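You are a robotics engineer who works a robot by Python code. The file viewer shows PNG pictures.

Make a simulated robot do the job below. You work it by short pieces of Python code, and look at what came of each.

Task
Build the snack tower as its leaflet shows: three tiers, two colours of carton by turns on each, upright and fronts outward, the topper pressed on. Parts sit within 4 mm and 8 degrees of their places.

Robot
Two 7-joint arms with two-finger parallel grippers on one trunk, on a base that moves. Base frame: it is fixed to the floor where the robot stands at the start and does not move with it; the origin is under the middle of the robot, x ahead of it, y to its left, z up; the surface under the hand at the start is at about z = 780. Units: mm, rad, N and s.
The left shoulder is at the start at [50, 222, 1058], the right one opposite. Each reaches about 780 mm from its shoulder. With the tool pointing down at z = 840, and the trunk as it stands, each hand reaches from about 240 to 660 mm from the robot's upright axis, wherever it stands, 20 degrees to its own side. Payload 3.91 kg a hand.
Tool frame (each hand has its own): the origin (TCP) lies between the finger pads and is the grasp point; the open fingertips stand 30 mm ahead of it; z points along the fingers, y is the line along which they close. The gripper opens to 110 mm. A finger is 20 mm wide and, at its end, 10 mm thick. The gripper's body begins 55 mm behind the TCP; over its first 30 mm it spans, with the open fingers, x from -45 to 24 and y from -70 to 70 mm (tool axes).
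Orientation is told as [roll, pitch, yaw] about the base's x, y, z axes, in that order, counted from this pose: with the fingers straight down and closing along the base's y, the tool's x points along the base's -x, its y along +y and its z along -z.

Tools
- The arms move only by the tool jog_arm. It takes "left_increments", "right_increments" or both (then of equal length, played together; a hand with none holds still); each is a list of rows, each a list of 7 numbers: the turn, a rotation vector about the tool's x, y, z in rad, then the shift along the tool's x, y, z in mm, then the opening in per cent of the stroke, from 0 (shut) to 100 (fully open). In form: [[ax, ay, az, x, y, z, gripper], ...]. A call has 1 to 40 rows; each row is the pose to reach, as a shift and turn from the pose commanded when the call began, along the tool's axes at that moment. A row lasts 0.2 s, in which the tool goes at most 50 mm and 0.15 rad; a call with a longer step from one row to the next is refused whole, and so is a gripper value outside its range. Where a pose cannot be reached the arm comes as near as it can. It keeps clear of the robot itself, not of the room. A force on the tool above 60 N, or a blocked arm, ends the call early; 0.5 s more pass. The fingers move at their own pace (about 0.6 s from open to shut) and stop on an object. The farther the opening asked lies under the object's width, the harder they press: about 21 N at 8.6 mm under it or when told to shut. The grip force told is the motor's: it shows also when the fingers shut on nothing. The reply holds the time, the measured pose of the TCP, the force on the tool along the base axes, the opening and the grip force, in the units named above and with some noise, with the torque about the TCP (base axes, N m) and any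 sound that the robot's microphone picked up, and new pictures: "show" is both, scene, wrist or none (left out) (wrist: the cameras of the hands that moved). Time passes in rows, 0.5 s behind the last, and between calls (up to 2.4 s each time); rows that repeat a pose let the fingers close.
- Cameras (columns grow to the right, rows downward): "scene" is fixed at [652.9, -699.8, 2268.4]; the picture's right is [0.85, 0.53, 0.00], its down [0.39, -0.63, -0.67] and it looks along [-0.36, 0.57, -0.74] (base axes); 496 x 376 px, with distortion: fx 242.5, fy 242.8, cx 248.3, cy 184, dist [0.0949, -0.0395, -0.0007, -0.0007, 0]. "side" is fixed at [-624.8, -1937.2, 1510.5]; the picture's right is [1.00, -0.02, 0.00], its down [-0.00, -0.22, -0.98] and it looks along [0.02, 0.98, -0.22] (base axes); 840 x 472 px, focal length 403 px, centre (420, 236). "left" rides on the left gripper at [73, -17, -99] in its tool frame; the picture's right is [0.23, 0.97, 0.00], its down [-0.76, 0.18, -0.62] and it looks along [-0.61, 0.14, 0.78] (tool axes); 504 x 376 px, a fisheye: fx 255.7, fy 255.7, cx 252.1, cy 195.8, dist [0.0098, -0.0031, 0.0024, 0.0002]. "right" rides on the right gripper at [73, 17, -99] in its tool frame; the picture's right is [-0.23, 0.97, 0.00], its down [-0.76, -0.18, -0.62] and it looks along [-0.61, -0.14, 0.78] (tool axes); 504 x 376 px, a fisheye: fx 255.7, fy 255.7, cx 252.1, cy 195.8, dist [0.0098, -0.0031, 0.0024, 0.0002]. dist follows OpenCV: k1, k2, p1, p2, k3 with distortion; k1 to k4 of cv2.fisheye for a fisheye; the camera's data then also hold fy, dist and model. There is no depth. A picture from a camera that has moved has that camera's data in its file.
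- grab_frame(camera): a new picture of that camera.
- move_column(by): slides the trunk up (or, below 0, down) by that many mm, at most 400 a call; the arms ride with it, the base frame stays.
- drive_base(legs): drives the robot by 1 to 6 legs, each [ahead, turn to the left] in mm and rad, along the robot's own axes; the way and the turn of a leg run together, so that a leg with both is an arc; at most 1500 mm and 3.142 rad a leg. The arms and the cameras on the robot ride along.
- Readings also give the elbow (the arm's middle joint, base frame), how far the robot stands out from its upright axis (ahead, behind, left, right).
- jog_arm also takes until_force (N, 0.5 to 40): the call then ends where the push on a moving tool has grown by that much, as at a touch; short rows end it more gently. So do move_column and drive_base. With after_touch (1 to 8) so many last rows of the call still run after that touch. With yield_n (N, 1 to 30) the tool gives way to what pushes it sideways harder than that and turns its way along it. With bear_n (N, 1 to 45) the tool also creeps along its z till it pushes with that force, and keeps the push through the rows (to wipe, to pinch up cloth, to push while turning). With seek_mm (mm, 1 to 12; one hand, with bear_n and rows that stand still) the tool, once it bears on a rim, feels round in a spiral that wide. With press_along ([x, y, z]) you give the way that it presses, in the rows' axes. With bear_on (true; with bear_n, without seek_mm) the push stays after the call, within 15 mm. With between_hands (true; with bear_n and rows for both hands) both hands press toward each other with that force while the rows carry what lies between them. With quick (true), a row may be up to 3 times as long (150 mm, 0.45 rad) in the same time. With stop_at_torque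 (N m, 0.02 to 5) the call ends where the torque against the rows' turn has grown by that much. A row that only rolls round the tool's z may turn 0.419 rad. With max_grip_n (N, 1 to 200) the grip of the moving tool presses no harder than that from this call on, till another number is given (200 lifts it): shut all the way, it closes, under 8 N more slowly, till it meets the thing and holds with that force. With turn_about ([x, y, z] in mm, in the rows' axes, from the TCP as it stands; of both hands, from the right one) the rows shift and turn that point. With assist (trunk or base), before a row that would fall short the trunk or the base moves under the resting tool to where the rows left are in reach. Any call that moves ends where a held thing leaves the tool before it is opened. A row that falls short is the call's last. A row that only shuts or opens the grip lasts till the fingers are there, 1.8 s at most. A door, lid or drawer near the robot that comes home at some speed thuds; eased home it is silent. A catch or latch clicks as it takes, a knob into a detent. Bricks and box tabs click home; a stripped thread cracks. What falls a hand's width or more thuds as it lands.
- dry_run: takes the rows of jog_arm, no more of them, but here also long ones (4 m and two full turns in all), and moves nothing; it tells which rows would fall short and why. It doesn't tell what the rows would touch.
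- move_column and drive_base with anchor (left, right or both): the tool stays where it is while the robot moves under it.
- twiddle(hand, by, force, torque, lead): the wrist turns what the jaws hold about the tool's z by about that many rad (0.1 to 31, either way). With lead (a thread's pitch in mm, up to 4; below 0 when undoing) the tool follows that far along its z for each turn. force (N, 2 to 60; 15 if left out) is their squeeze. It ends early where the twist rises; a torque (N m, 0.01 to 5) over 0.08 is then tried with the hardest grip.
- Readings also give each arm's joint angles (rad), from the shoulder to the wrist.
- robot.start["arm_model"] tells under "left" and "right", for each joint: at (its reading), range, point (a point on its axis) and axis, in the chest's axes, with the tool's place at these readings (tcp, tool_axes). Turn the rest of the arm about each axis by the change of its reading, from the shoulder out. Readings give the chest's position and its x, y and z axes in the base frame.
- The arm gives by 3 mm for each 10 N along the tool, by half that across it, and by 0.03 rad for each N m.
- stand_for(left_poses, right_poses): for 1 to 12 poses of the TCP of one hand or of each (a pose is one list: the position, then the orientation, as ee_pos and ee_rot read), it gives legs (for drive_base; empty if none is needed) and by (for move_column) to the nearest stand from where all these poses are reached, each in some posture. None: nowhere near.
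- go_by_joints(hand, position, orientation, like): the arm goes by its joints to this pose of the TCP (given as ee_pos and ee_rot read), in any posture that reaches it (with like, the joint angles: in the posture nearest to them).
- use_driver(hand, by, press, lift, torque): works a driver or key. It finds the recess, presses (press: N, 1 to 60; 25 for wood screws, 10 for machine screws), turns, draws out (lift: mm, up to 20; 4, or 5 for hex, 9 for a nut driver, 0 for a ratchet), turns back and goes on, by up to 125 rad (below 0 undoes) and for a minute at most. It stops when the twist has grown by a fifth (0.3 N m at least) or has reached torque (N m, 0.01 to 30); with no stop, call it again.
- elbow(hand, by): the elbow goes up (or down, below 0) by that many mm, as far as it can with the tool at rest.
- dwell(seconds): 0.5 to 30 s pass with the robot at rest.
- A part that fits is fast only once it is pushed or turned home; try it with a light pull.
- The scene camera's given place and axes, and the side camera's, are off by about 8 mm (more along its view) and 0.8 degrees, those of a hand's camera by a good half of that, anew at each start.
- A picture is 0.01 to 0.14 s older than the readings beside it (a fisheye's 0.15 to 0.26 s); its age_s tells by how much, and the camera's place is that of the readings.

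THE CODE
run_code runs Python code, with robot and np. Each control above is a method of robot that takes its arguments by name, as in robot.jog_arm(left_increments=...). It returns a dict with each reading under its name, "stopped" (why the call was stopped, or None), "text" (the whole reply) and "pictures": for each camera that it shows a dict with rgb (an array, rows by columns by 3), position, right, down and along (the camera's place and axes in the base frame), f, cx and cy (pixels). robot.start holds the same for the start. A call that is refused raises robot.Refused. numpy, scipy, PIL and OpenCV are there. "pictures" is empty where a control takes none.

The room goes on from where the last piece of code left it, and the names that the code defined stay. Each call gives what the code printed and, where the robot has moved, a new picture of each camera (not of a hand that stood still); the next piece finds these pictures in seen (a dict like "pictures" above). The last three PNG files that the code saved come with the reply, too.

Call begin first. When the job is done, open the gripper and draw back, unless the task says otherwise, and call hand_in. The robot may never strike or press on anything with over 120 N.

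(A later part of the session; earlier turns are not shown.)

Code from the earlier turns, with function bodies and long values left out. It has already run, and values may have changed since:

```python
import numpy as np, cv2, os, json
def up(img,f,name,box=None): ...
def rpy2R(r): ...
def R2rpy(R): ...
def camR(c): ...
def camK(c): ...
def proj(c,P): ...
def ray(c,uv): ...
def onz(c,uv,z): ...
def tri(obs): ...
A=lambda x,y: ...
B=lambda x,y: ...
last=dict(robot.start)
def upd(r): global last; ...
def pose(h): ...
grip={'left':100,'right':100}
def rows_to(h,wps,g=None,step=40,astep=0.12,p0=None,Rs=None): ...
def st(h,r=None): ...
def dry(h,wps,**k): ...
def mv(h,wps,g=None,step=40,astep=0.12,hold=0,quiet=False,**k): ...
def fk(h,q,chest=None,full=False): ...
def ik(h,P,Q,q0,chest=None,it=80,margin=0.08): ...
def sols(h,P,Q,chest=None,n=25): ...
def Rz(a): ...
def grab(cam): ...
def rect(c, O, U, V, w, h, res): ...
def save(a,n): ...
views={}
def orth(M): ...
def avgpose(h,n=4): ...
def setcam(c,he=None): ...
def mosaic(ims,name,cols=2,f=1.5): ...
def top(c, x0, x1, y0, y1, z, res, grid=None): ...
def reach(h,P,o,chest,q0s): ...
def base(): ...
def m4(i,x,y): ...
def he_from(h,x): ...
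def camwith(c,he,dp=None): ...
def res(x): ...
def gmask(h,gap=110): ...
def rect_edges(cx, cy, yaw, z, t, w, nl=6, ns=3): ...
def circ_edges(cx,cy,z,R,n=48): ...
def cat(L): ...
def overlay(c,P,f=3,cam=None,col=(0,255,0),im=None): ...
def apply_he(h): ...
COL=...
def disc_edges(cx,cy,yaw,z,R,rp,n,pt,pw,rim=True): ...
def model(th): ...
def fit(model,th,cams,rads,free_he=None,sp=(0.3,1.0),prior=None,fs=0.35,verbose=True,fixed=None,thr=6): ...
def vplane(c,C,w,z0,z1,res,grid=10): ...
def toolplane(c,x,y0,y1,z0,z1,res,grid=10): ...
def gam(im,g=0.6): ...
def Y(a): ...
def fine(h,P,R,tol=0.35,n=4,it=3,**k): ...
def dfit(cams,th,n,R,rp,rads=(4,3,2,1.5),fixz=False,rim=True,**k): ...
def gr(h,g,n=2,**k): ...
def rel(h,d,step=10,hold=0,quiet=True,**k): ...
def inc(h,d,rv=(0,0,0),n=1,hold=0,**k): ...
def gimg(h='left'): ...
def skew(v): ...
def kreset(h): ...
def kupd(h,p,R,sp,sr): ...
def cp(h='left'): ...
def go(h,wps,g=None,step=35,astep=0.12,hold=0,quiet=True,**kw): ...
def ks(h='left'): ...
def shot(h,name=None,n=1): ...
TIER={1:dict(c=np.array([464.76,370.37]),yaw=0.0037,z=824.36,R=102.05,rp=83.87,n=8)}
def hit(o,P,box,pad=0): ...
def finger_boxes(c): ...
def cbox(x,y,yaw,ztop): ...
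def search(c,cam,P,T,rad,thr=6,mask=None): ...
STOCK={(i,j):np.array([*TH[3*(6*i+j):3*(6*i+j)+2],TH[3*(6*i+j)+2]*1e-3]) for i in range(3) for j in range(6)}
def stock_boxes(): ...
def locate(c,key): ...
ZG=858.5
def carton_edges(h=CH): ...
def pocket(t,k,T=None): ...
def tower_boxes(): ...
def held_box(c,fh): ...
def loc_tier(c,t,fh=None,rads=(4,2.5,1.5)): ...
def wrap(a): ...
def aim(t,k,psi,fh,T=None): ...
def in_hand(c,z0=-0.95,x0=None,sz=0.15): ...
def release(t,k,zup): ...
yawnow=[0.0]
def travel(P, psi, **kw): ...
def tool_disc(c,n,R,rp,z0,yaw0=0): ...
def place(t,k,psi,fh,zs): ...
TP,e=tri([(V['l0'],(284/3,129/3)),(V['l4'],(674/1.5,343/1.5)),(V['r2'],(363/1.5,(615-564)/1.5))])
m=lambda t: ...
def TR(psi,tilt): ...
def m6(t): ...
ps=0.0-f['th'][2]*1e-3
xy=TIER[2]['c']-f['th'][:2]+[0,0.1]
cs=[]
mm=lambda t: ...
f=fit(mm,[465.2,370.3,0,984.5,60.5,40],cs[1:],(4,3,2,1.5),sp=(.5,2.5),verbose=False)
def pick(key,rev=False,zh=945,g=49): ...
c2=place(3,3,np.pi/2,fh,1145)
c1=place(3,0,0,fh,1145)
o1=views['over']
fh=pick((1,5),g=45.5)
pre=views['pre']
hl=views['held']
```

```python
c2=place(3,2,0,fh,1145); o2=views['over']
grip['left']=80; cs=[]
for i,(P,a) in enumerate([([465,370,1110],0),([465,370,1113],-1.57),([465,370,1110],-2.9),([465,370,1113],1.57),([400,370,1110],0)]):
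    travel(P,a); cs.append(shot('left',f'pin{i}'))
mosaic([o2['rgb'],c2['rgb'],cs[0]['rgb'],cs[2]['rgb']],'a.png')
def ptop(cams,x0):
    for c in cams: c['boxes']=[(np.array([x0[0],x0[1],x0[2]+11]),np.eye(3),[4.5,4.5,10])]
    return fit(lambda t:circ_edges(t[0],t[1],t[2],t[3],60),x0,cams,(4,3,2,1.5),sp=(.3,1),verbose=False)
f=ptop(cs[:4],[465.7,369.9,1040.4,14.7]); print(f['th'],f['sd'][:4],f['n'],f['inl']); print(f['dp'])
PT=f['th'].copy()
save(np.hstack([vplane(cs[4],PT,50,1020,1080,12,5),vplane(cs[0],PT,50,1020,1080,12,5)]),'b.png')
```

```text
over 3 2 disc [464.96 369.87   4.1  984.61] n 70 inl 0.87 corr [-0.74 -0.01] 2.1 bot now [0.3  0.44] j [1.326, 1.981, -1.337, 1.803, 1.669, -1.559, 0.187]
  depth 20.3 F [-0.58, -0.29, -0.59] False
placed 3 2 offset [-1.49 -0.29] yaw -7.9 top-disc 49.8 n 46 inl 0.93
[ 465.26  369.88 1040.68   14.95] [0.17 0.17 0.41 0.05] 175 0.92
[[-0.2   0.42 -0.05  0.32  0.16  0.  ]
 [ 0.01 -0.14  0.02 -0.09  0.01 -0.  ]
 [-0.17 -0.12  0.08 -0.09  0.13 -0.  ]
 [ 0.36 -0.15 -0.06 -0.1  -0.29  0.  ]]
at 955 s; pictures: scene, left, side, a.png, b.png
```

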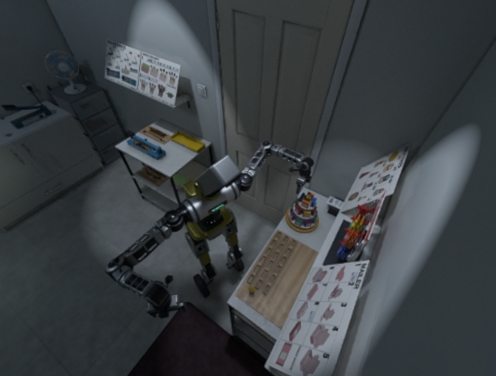

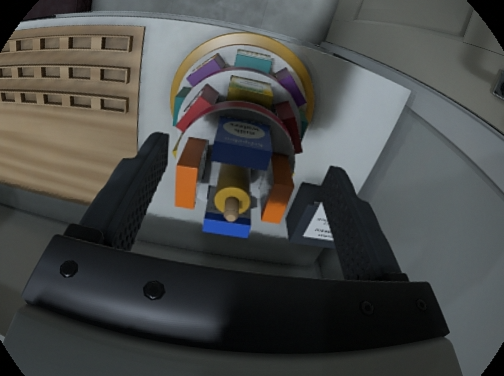

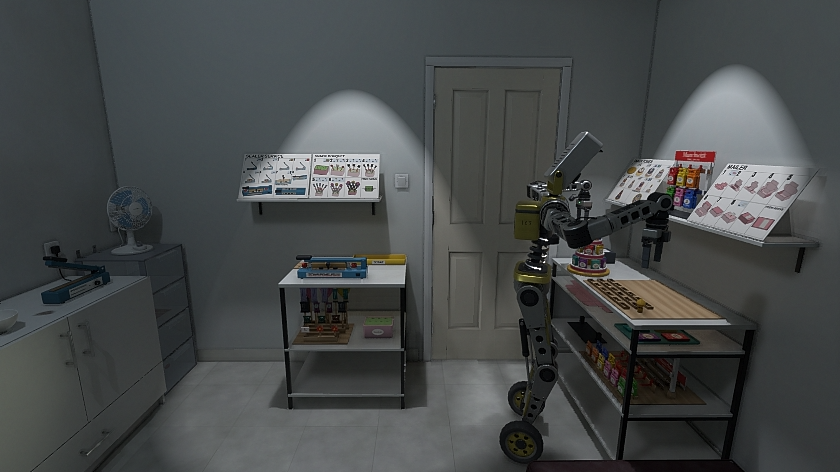

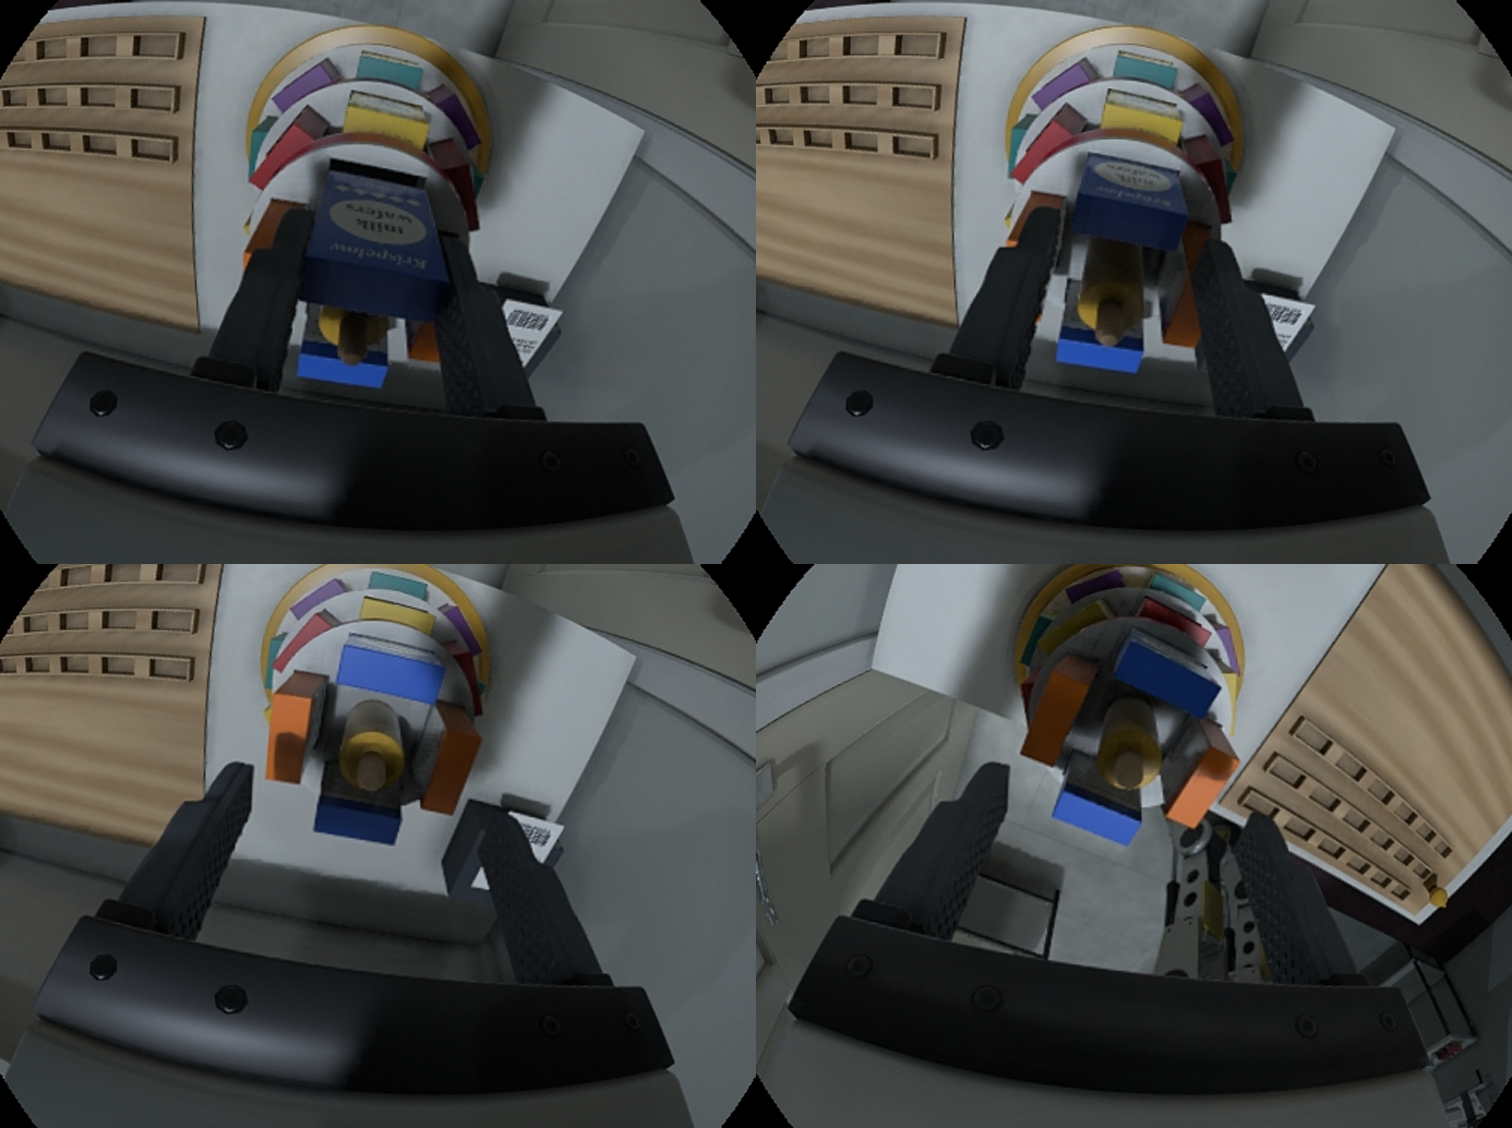

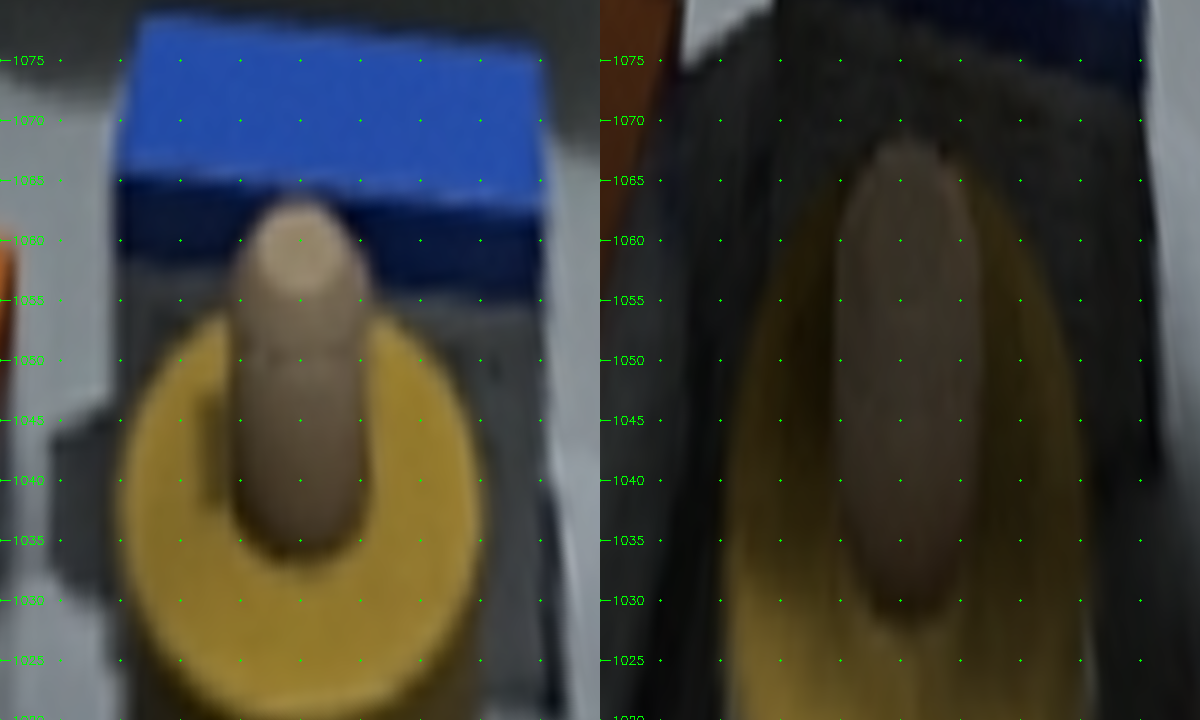

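```python
travel([440,300,1150],0); travel([430,-200,1150],0); go('left',[([425,-230,950],Y(0))]); grip['left']=60
cs=[]
for i,(P,R) in enumerate([([400,-261,890],Y(0)),([425.7,-261,892],Y(0)),([425.7,-236,890],Y(-1.57)),([440,-261,892],Y(-3.0)),([425.7,-190,895],TR(-1.57,0.5))]):
    go('left',[(P,R)]); ks(); cs.append(shot('left',f'top{i}'))
mosaic([c['rgb'] for c in (cs[0],cs[2],cs[3],cs[4])],'a.png')
save(np.hstack([gam(vplane(c,TP,50,770,870,9,5),0.8) for c in(cs[0],cs[2],cs[4])]),'b.png')
```

```text
cmd [ 399.83 -261.08  890.1 ] [-0.12  0.11 -0.19] sd [0.36 0.23 0.33 0.66 0.9  0.68] | read [399.2, -261.8, 890.4] [0.003, -0.001, 0.0] F [-0.7, -0.2, 0.8]
cmd [ 425.49 -261.03  891.99] [-0.01  0.16 -0.23] sd [0.33 0.22 0.31 0.66 0.92 0.69] | read [424.6, -261.5, 891.8] [0.001, 0.0, 0.0] F [0.1, 0.5, 0.4]
cmd [ 425.92 -236.09  889.97] [    0.2     -0.01 -1569.82] sd [0.29 0.22 0.28 0.67 0.91 0.7 ] | read [427.2, -237.2, 889.6] [0.0, 0.001, -1.572] F [-0.6, -0.2, 0.3]
cmd [ 440.14 -260.97  892.04] [    0.02     0.11 -2999.9 ] sd [0.28 0.21 0.27 0.67 0.9  0.7 ] | read [441.1, -260.6, 892.4] [-0.001, 0.0, -3.002] F [1.0, -0.6, -0.4]
cmd [ 425.73 -189.96  895.08] [   -0.08  -499.95 -1569.77] sd [0.25 0.21 0.24 0.69 0.9  0.72] | read [425.9, -189.4, 895.9] [-0.001, -0.497, -1.564] F [0.3, -0.4, 0.0]
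at 975 s; pictures: scene, left, side, a.png, b.png
```

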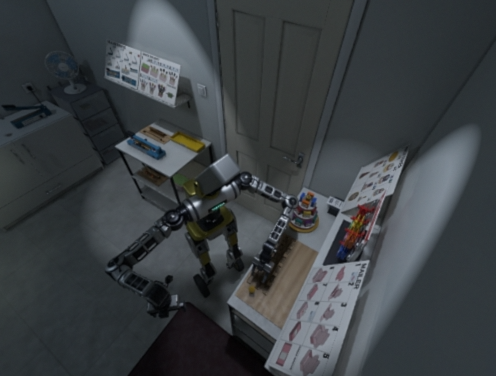

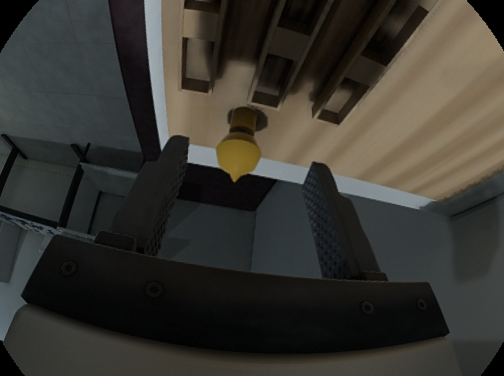

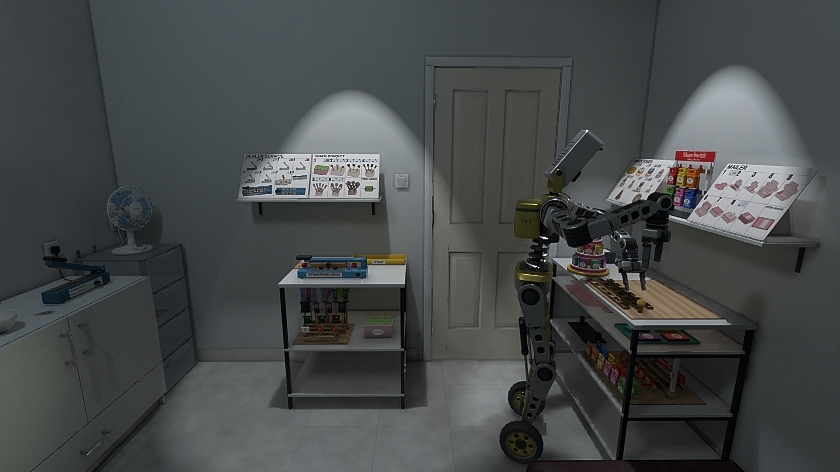

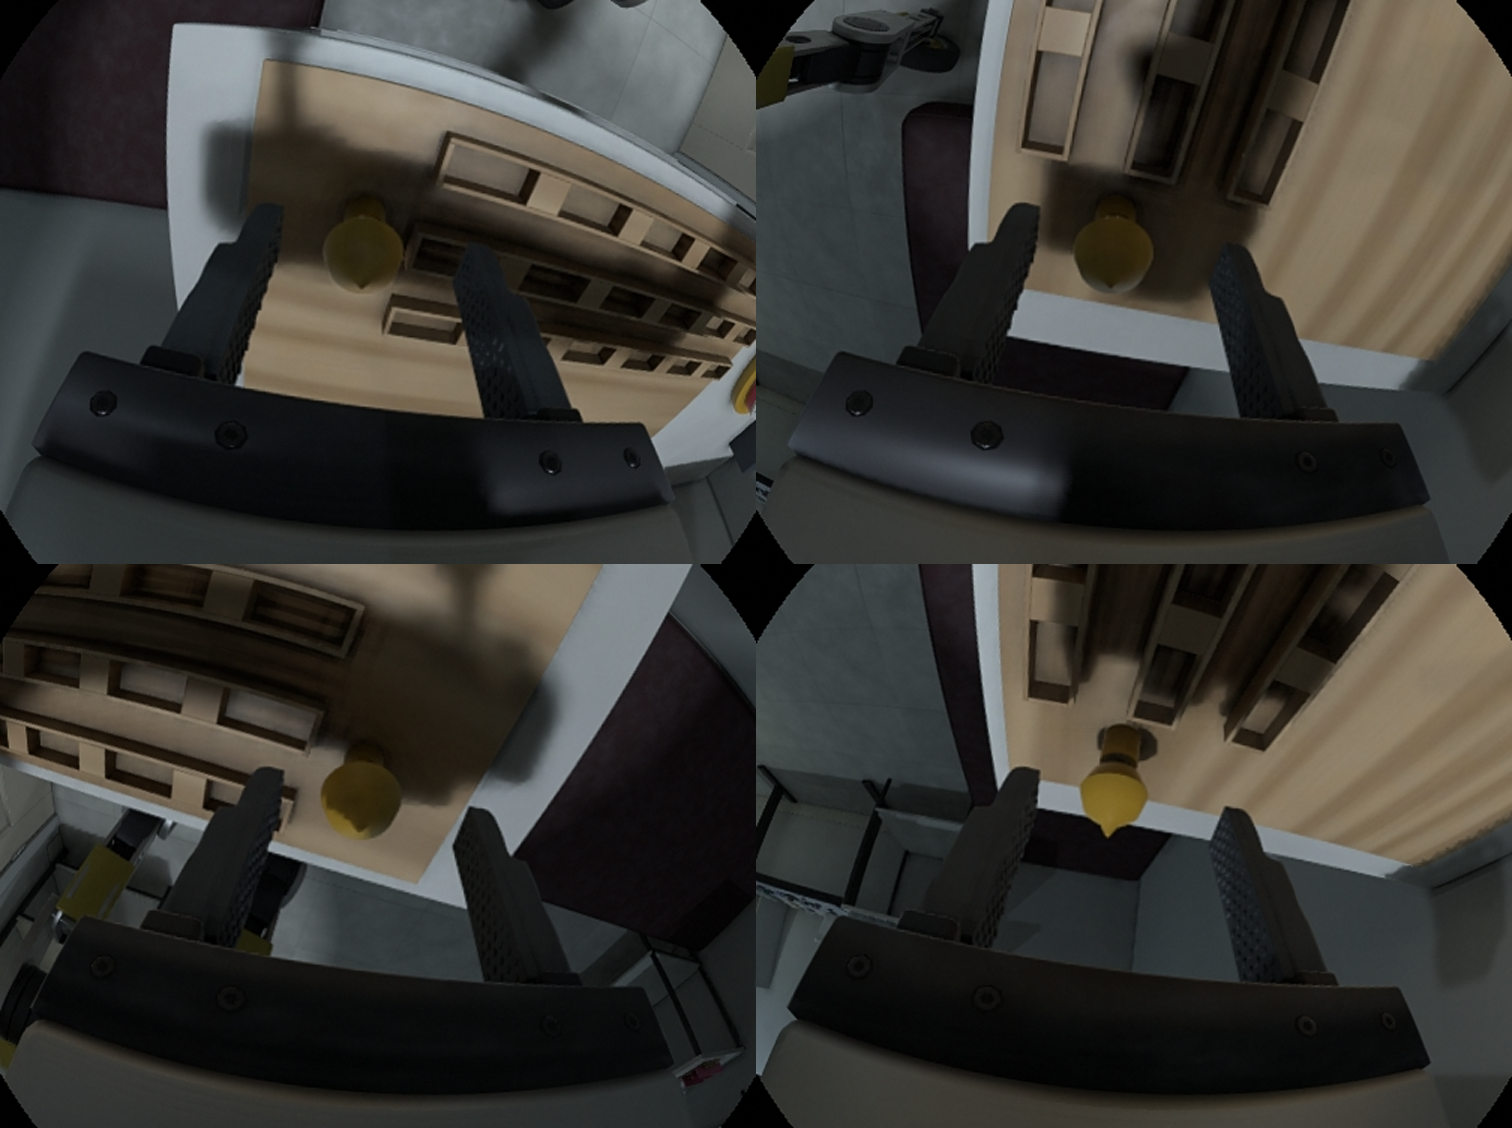

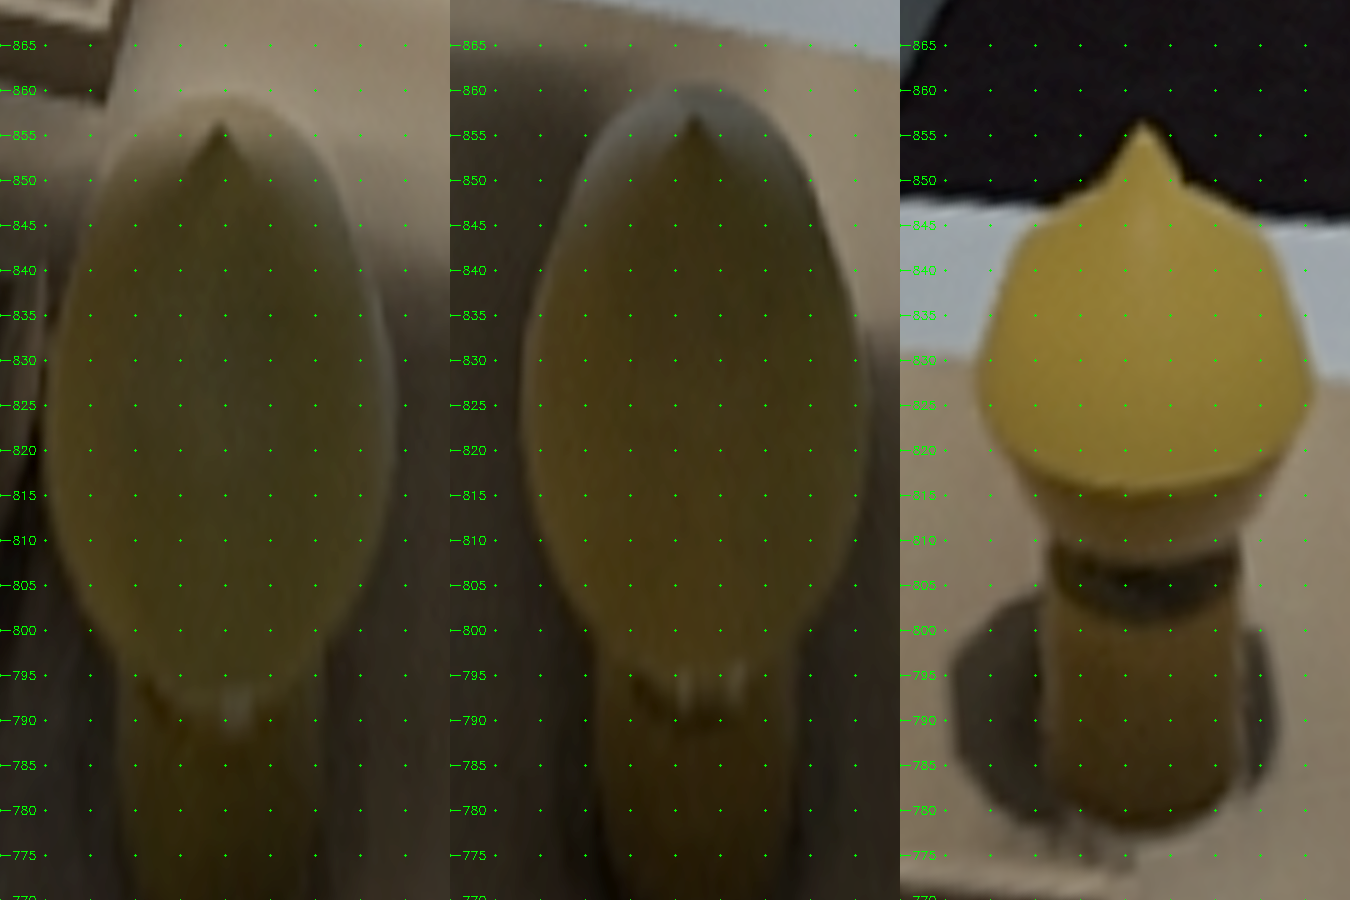

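```python
for c in cs: c['boxes']=[]
def ringm(t):
    return circ_edges(t[0],t[1],t[2],t[3],60)
f=fit(ringm,[423.6,-260.5,829,18],cs[:4],(3,2,1.5),sp=(.3,1),verbose=False,thr=5); print(f['th'],f['sd'][:4],f['n'],f['inl'])
TPc=f['th'][:2].copy()
tipuv=[(cs[0],proj(cs[0],[425.75,-260.97+0.55,856.6])[0]),(cs[2],proj(cs[2],[425.75-2.2,-260.97,857.2])[0]),(cs[4],proj(cs[4],[425.75-2.0,-260.97,856.6])[0])]
print(tri(tipuv))
mosaic([overlay(c,ringm(f['th'])[0],f=3)[200:700,500:1000] for c in cs[:4]],'a.png',f=1)
go('left',[([425,-240,915],Y(-1.2))]); yawnow[0]=-1.2; grip['left']=46; travel([*TPc,905],0)
go('left',[([*TPc,892],Y(0))],step=4); ks()
c=shot('left','topg0'); c['boxes']=[]; f1=fit(ringm,f['th'],[c],(3,2,1.5),sp=(.001,.001),prior=[3,3,.05,.05],verbose=False,thr=5); print(f1['th'],f1['inl'])
```

```text
[ 423.98 -260.82  830.82   18.82] [0.18 0.17 0.35 0.06] 204 0.8333333333333334
(array([ 423.94, -260.49,  857.54]), [1.4, 0.8, 0.9])
cmd [ 423.97 -260.93  892.03] [-0.08  0.01 -0.  ] sd [0.24 0.2  0.23 0.73 0.91 0.76] | read [423.9, -262.2, 892.2] [0.001, 0.0, 0.001] F [-0.4, -0.4, 0.8]
[ 424.29 -261.12  830.83   18.85] 0.7758620689655172
at 980 s; pictures: scene, left, side, a.png
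```

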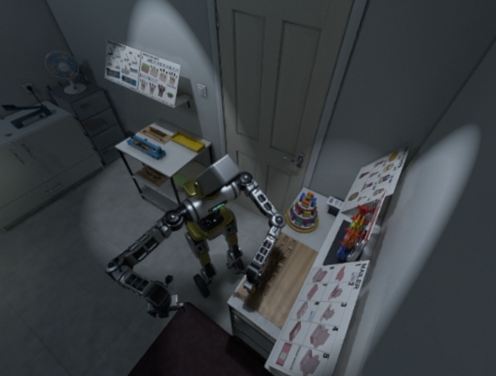

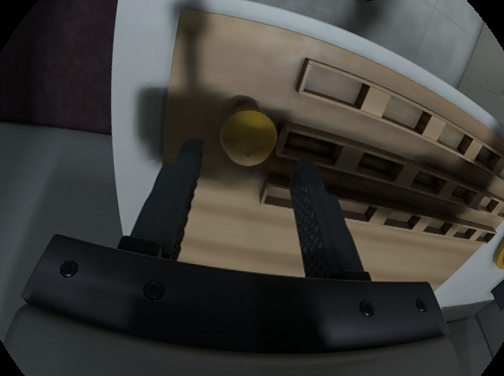

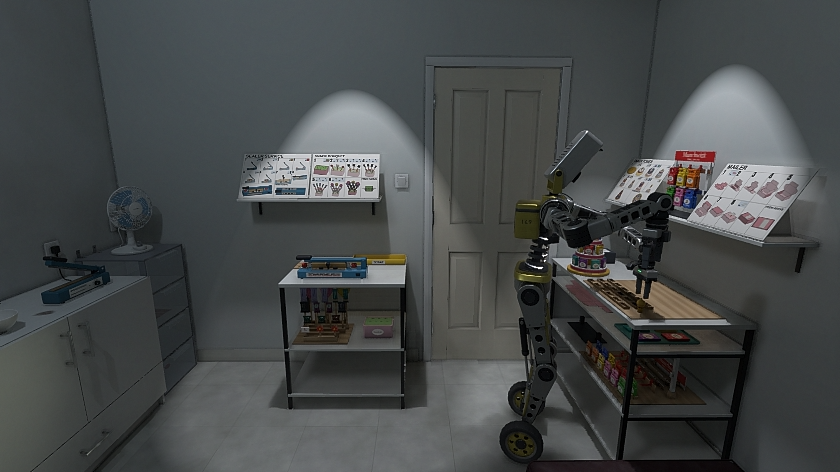

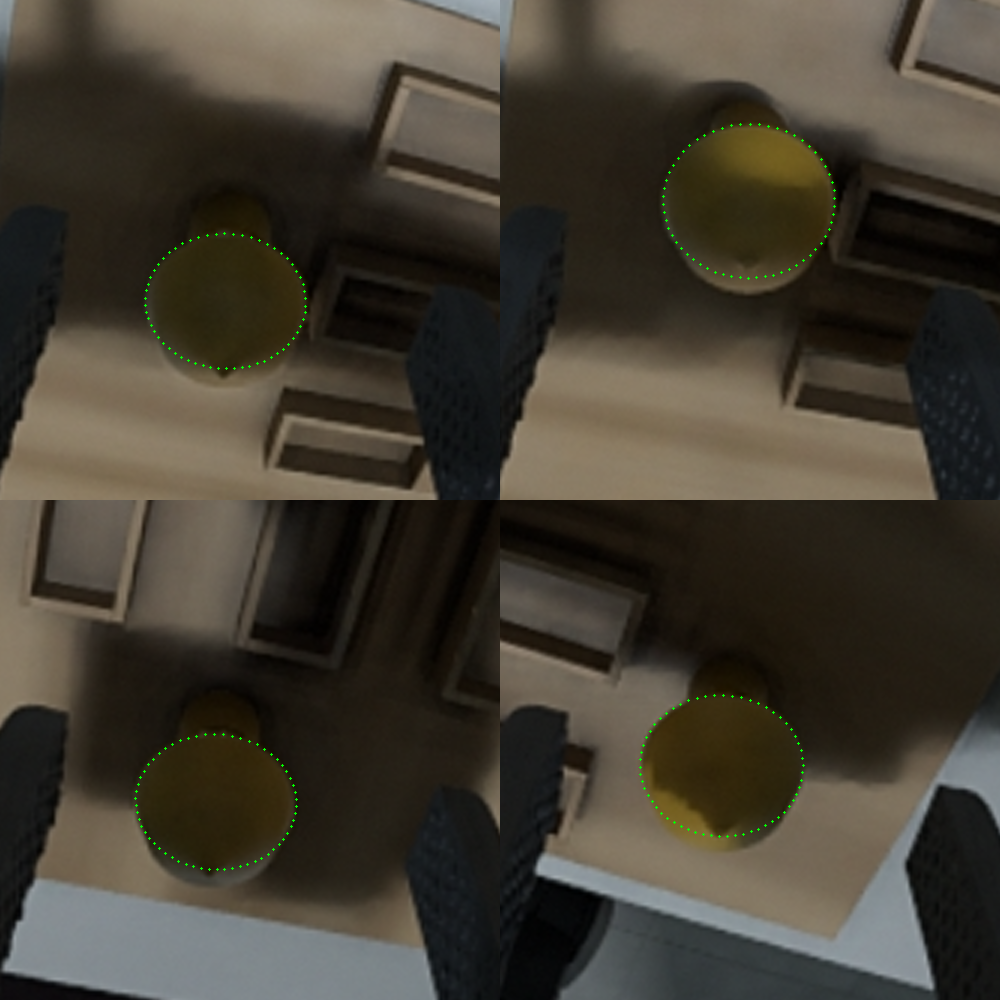

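```python
gt=np.array([424.1,-261.05])
r=go('left',[([*gt,838],Y(0))],step=5,until_force=4); print(r['stopped']); ks()
ca=shot('left','topg1')
gr('left',38,2); gr('left',34,2); gr('left',0,3); st('left'); cb_=shot('left','topg2')
go('left',[([*gt,860],Y(0),5),([*gt,930],Y(0),20)]); st('left'); cc_=shot('left','topg3'); print(last['left_mean force'])
mosaic([gam(c['rgb'][90:270,170:340],0.7) for c in(ca,cb_,cc_)],'a.png',cols=3,f=3)
```

```text
None
cmd [ 423.95 -261.    837.89] [ 0.17  0.27 -0.06] sd [0.24 0.21 0.23 0.74 0.91 0.77] | read [422.7, -260.6, 836.9] [0.001, 0.002, 0.001] F [0.7, -0.6, 0.7]
left pos [422.9, -260.4, 837.3] rot [0.001, 0.0, 0.001] F [0.1, 0.1, 0.1] gap 36.2 gF 21.0 elb [388.7, 11.8, 1111.4] stop None t 985.4
left pos [423.3, -261.8, 931.2] rot [0.001, 0.0, 0.001] F [-0.2, 0.1, 0.1] gap 36.2 gF 20.9 elb [410.9, 25.7, 1151.8] stop None t 988.2
[0.07, -0.23, -0.44]
at 989 s; pictures: scene, left, side, a.png
```

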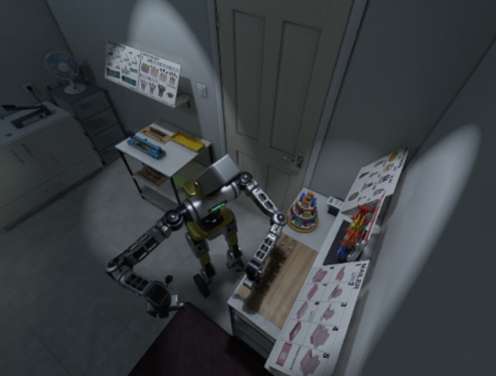

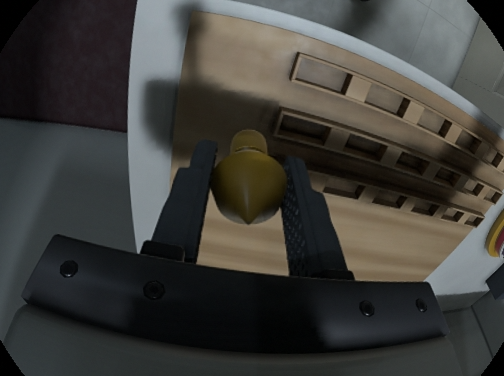

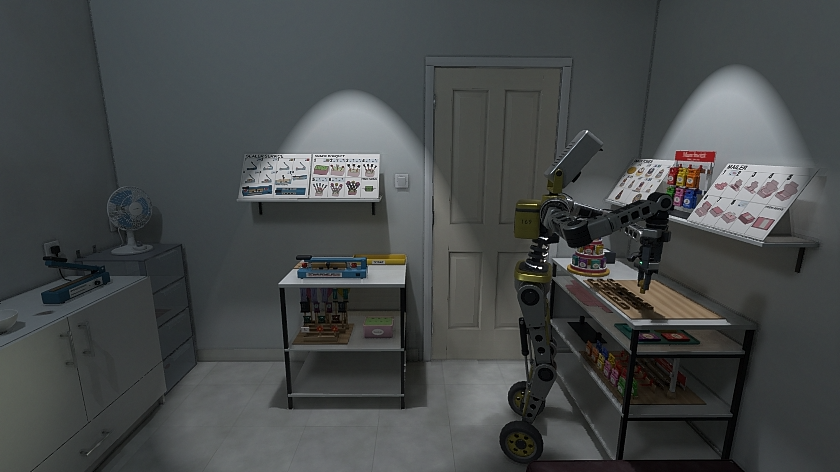

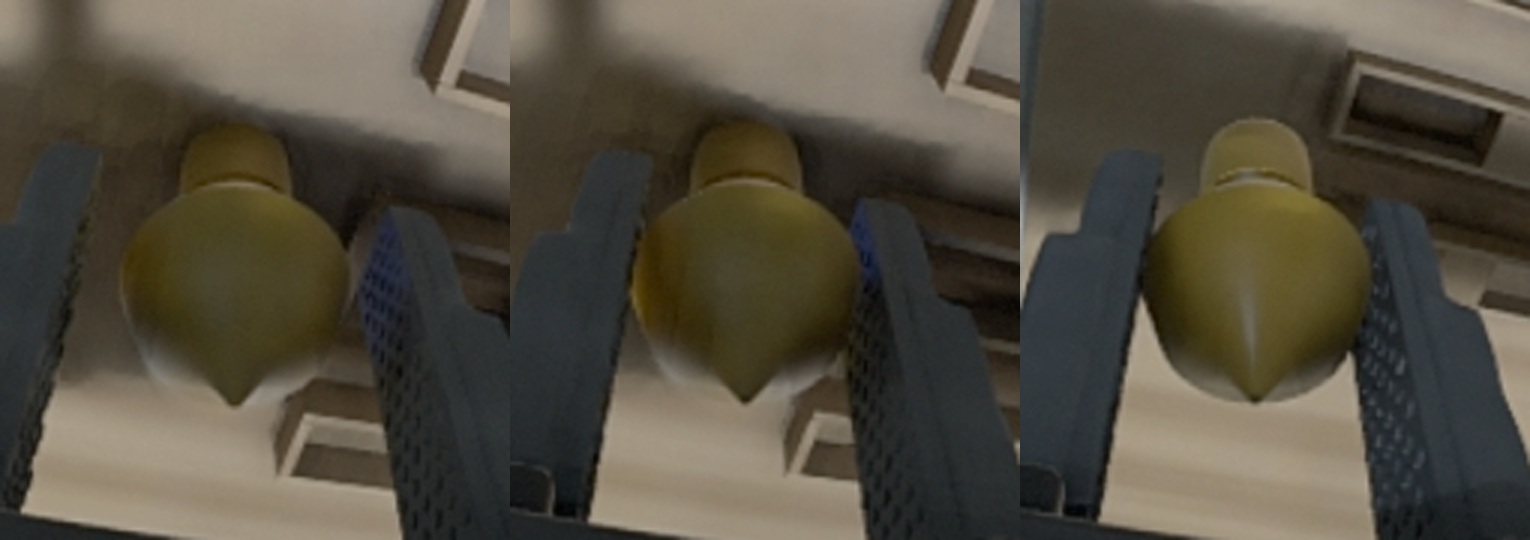

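```python
go('left',[([*gt,1150],Y(0))]); travel([500,200,1150],0); ks()
cd=shot('left','topg4')
def top_in_hand(c):
    cc=dict(c); cc['tp']=np.zeros(3); cc['tR']=Y(0); setcam(cc); cc['boxes']=[]
    def arc(cx,cy,z,R,a0,a1,n):
        a=np.radians(np.linspace(a0,a1,n)); return np.c_[cx+R*np.cos(a),cy+R*np.sin(a),np.full(n,z)],np.c_[-np.sin(a),np.cos(a),0*a]
    m=lambda t:cat([arc(t[0],t[1],-7.1,18.8,110,275,30),arc(t[2],t[3],-50.5,t[4],105,280,30)])
    f=fit(m,[0,0.2,0,0.2,11],[cc],(3,2,1.5),sp=(.001,.001),prior=[3,3,3,3,1],verbose=False,thr=4); f['P']=m(f['th'])[0]; f['cc']=cc; return f
ims=[]
for c in(ca,cb_,cc_,cd):
    f=top_in_hand(c); print(f['th'],f['n'],f['inl']); ims.append(gam(overlay(f['cc'],f['P'],f=5)[550:1200,1000:1500],0.75))
mosaic(ims[1:],'a.png',cols=3,f=1)
```

```text
cmd [ 500.16  200.03 1149.99] [-0.08  0.08 -0.26] sd [0.35 0.24 0.33 0.7  0.86 0.74] | read [500.7, 200.5, 1150.3] [-0.003, 0.0, -0.002] F [0.6, 0.3, -0.1]
[ 0.3  -0.06  1.49  0.19 10.94] 54 0.8333333333333334
[-0.23 -0.01  1.13  0.26 11.07] 47 0.8297872340425532
[-0.05  0.13  0.79  0.17 11.06] 52 0.9230769230769231
[ 0.11  0.16  1.05  0.18 10.81] 49 0.9795918367346939
at 994 s; pictures: scene, left, side, a.png
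```

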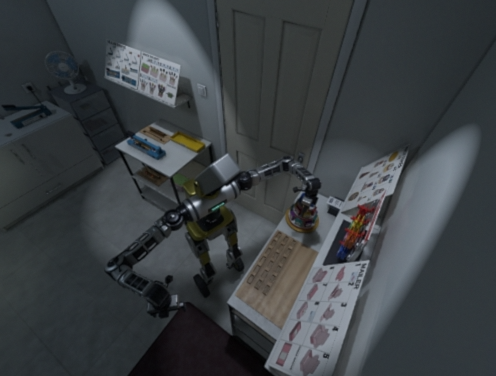

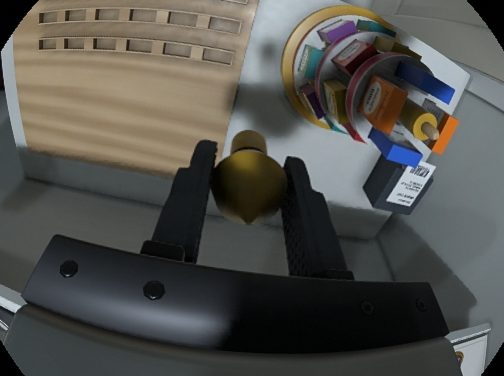

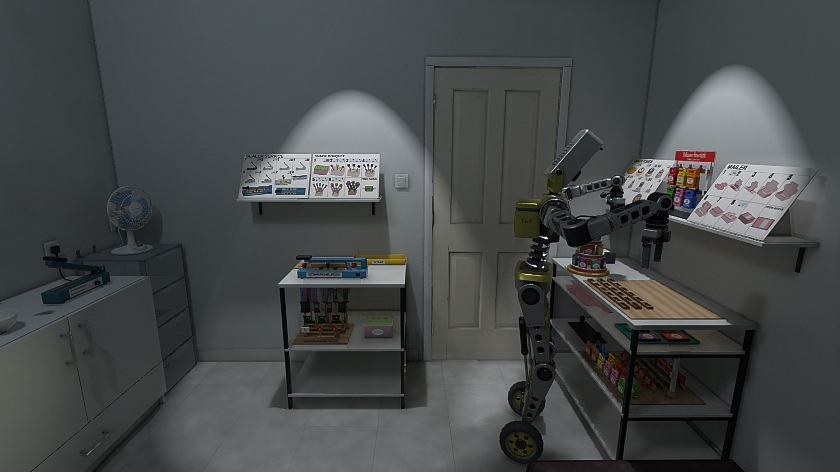

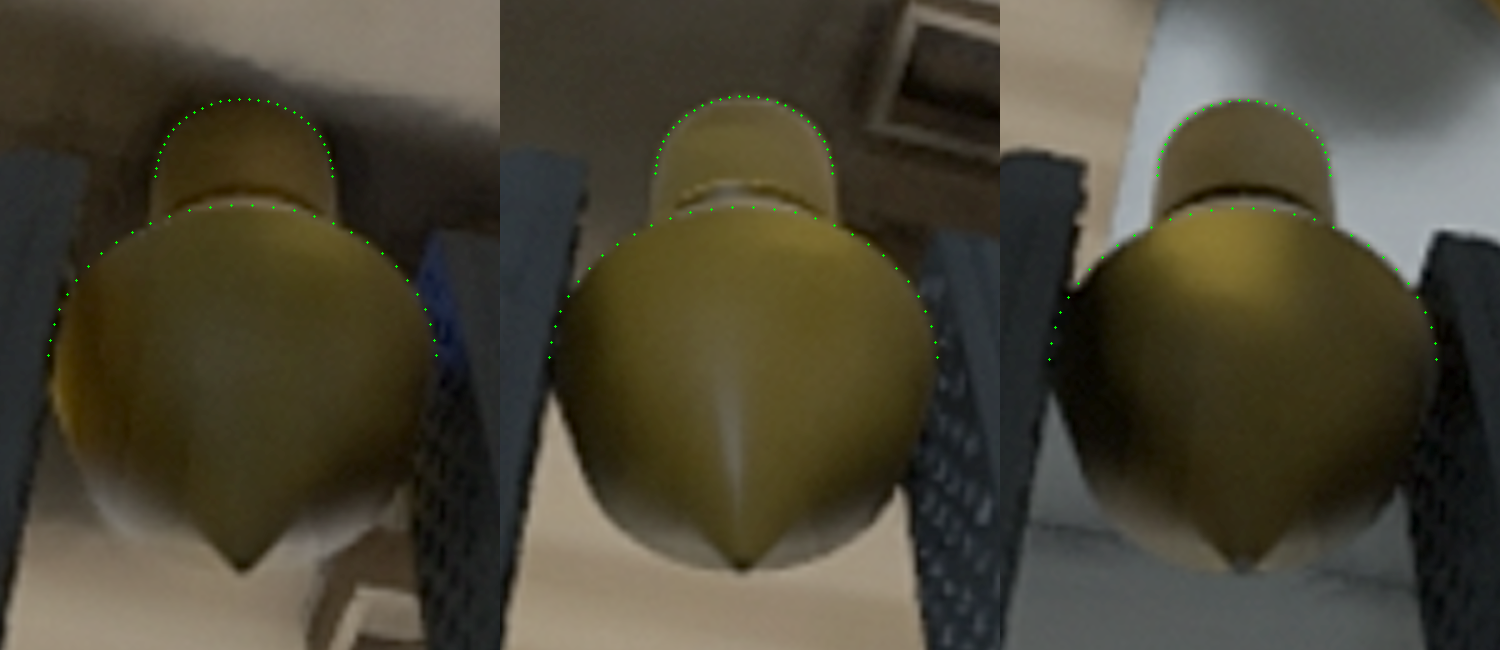

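```python
xy=PT[:2]-[0.0,0.17]
travel([*xy,1150],0); go('left',[([*xy,1132],Y(0),6),([*xy,1120],Y(0),4)]); ks()
c=shot('left','topo')
c['boxes']=[(c['tp']+[0,0,-7],Rz(a),[17,17,14]) for a in(0,.39,.785,1.18)]+[(c['tp']+[0,0,-36],Rz(a),[10,10,15]) for a in(0,.785)]+[(np.array([*PT[:2],1051]),np.eye(3),[5,5,9.5])]
f=fit(lambda t:circ_edges(t[0],t[1],t[2],t[3],60),PT,[c],(3,2,1.5),sp=(.001,.001),prior=[3,3,.2,.02],verbose=False,thr=4); print(f['th'],f['sd'][:2],f['n'],f['inl'])
print(top_in_hand(c)['th'])
save(gam(overlay(c,circ_edges(*f['th'],60)[0][c['used']],f=6)[300:1500,900:2100],0.8),'a.png')
```

```text
cmd [ 465.24  369.64 1119.87] [-0.16  0.    0.02] sd [0.34 0.21 0.33 0.65 0.88 0.69] | read [465.1, 368.5, 1119.1] [-0.001, -0.002, 0.0] F [0.3, -0.7, -0.2]
[ 465.13  369.43 1040.68   14.95] [0.16 0.13] 35 0.9428571428571428
[ 0.07  0.12  0.87  0.1  11.08]
at 1000 s; pictures: scene, left, side, a.png
```

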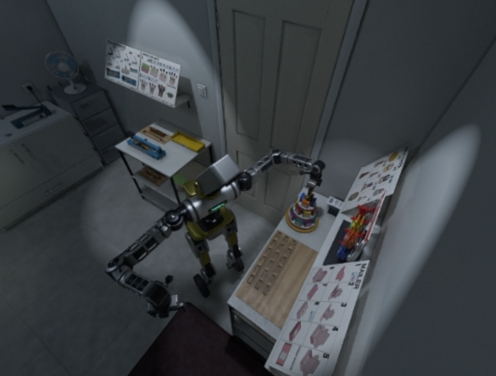

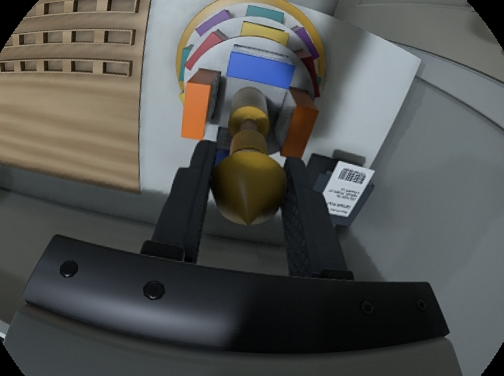

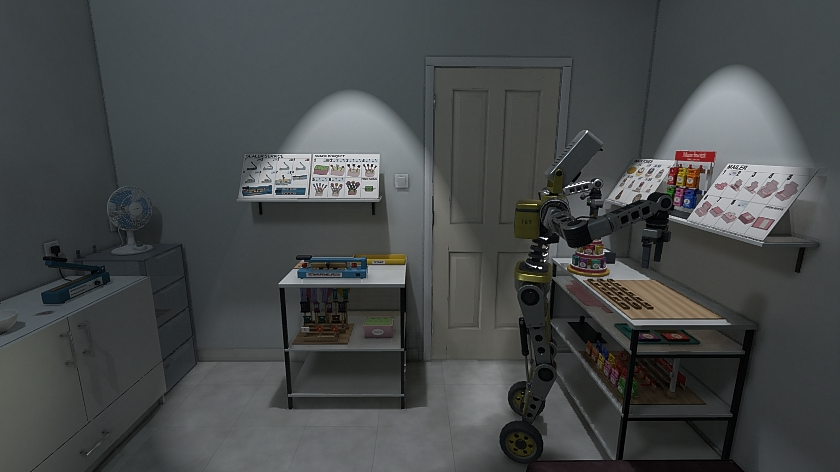

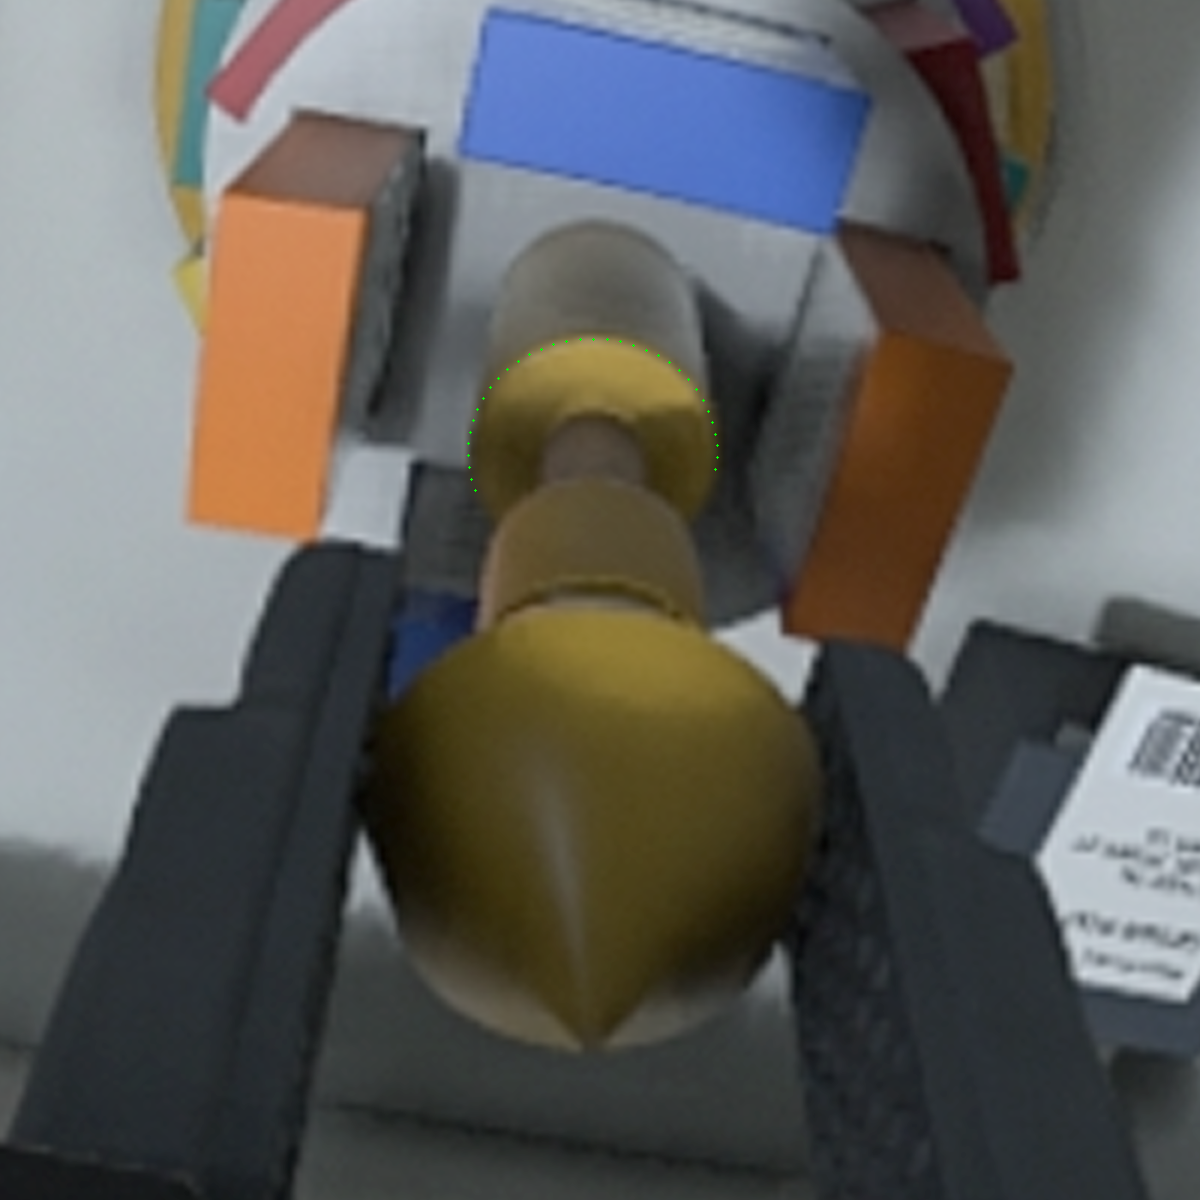

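```python
xy=f['th'][:2]-[0,0.12]
go('left',[([*xy,1116],Y(0))])
r=go('left',[([*xy,1084],Y(0),1.6)],until_force=3); print(r['stopped']); ks()
print([l for l in r['text'].split('\n') if not l.startswith(('left','right','chest','trunk','robot','stands'))])
c=shot('left','topi'); print(last['left_mean force'],last['left_moment'],top_in_hand(c)['th'])
save(gam(cv2.resize(c['rgb'],None,fx=6,fy=6,interpolation=cv2.INTER_CUBIC)[300:1500,900:2100],0.8),'a.png')
```

```text
stopped in row 18 (left hand): the force on the tool changed by as much as was asked; the commanded pose now lies on the row's line, as far along as the tool got
cmd [ 465.39  369.21 1091.  ] [-0.25  0.04 -0.2 ] sd [0.38 0.34 0.7  0.65 0.9  0.68] | read [466.1, 368.8, 1091.0] [0.001, 0.001, -0.001] F [0.1, 0.5, 0.9]
['clock: 1004.6', 'heard: snap', 'stops so far: 1', "stopped in row 18 (left hand): the force on the tool changed by as much as was asked; the commanded pose now lies on the row's line, as far along as the tool got"]
[0.21, 0.6, 0.22] [0.07, 0.01, 0.0] [-0.03  0.12  1.16  0.29 11.19]
at 1005 s; pictures: scene, left, side, a.png
```

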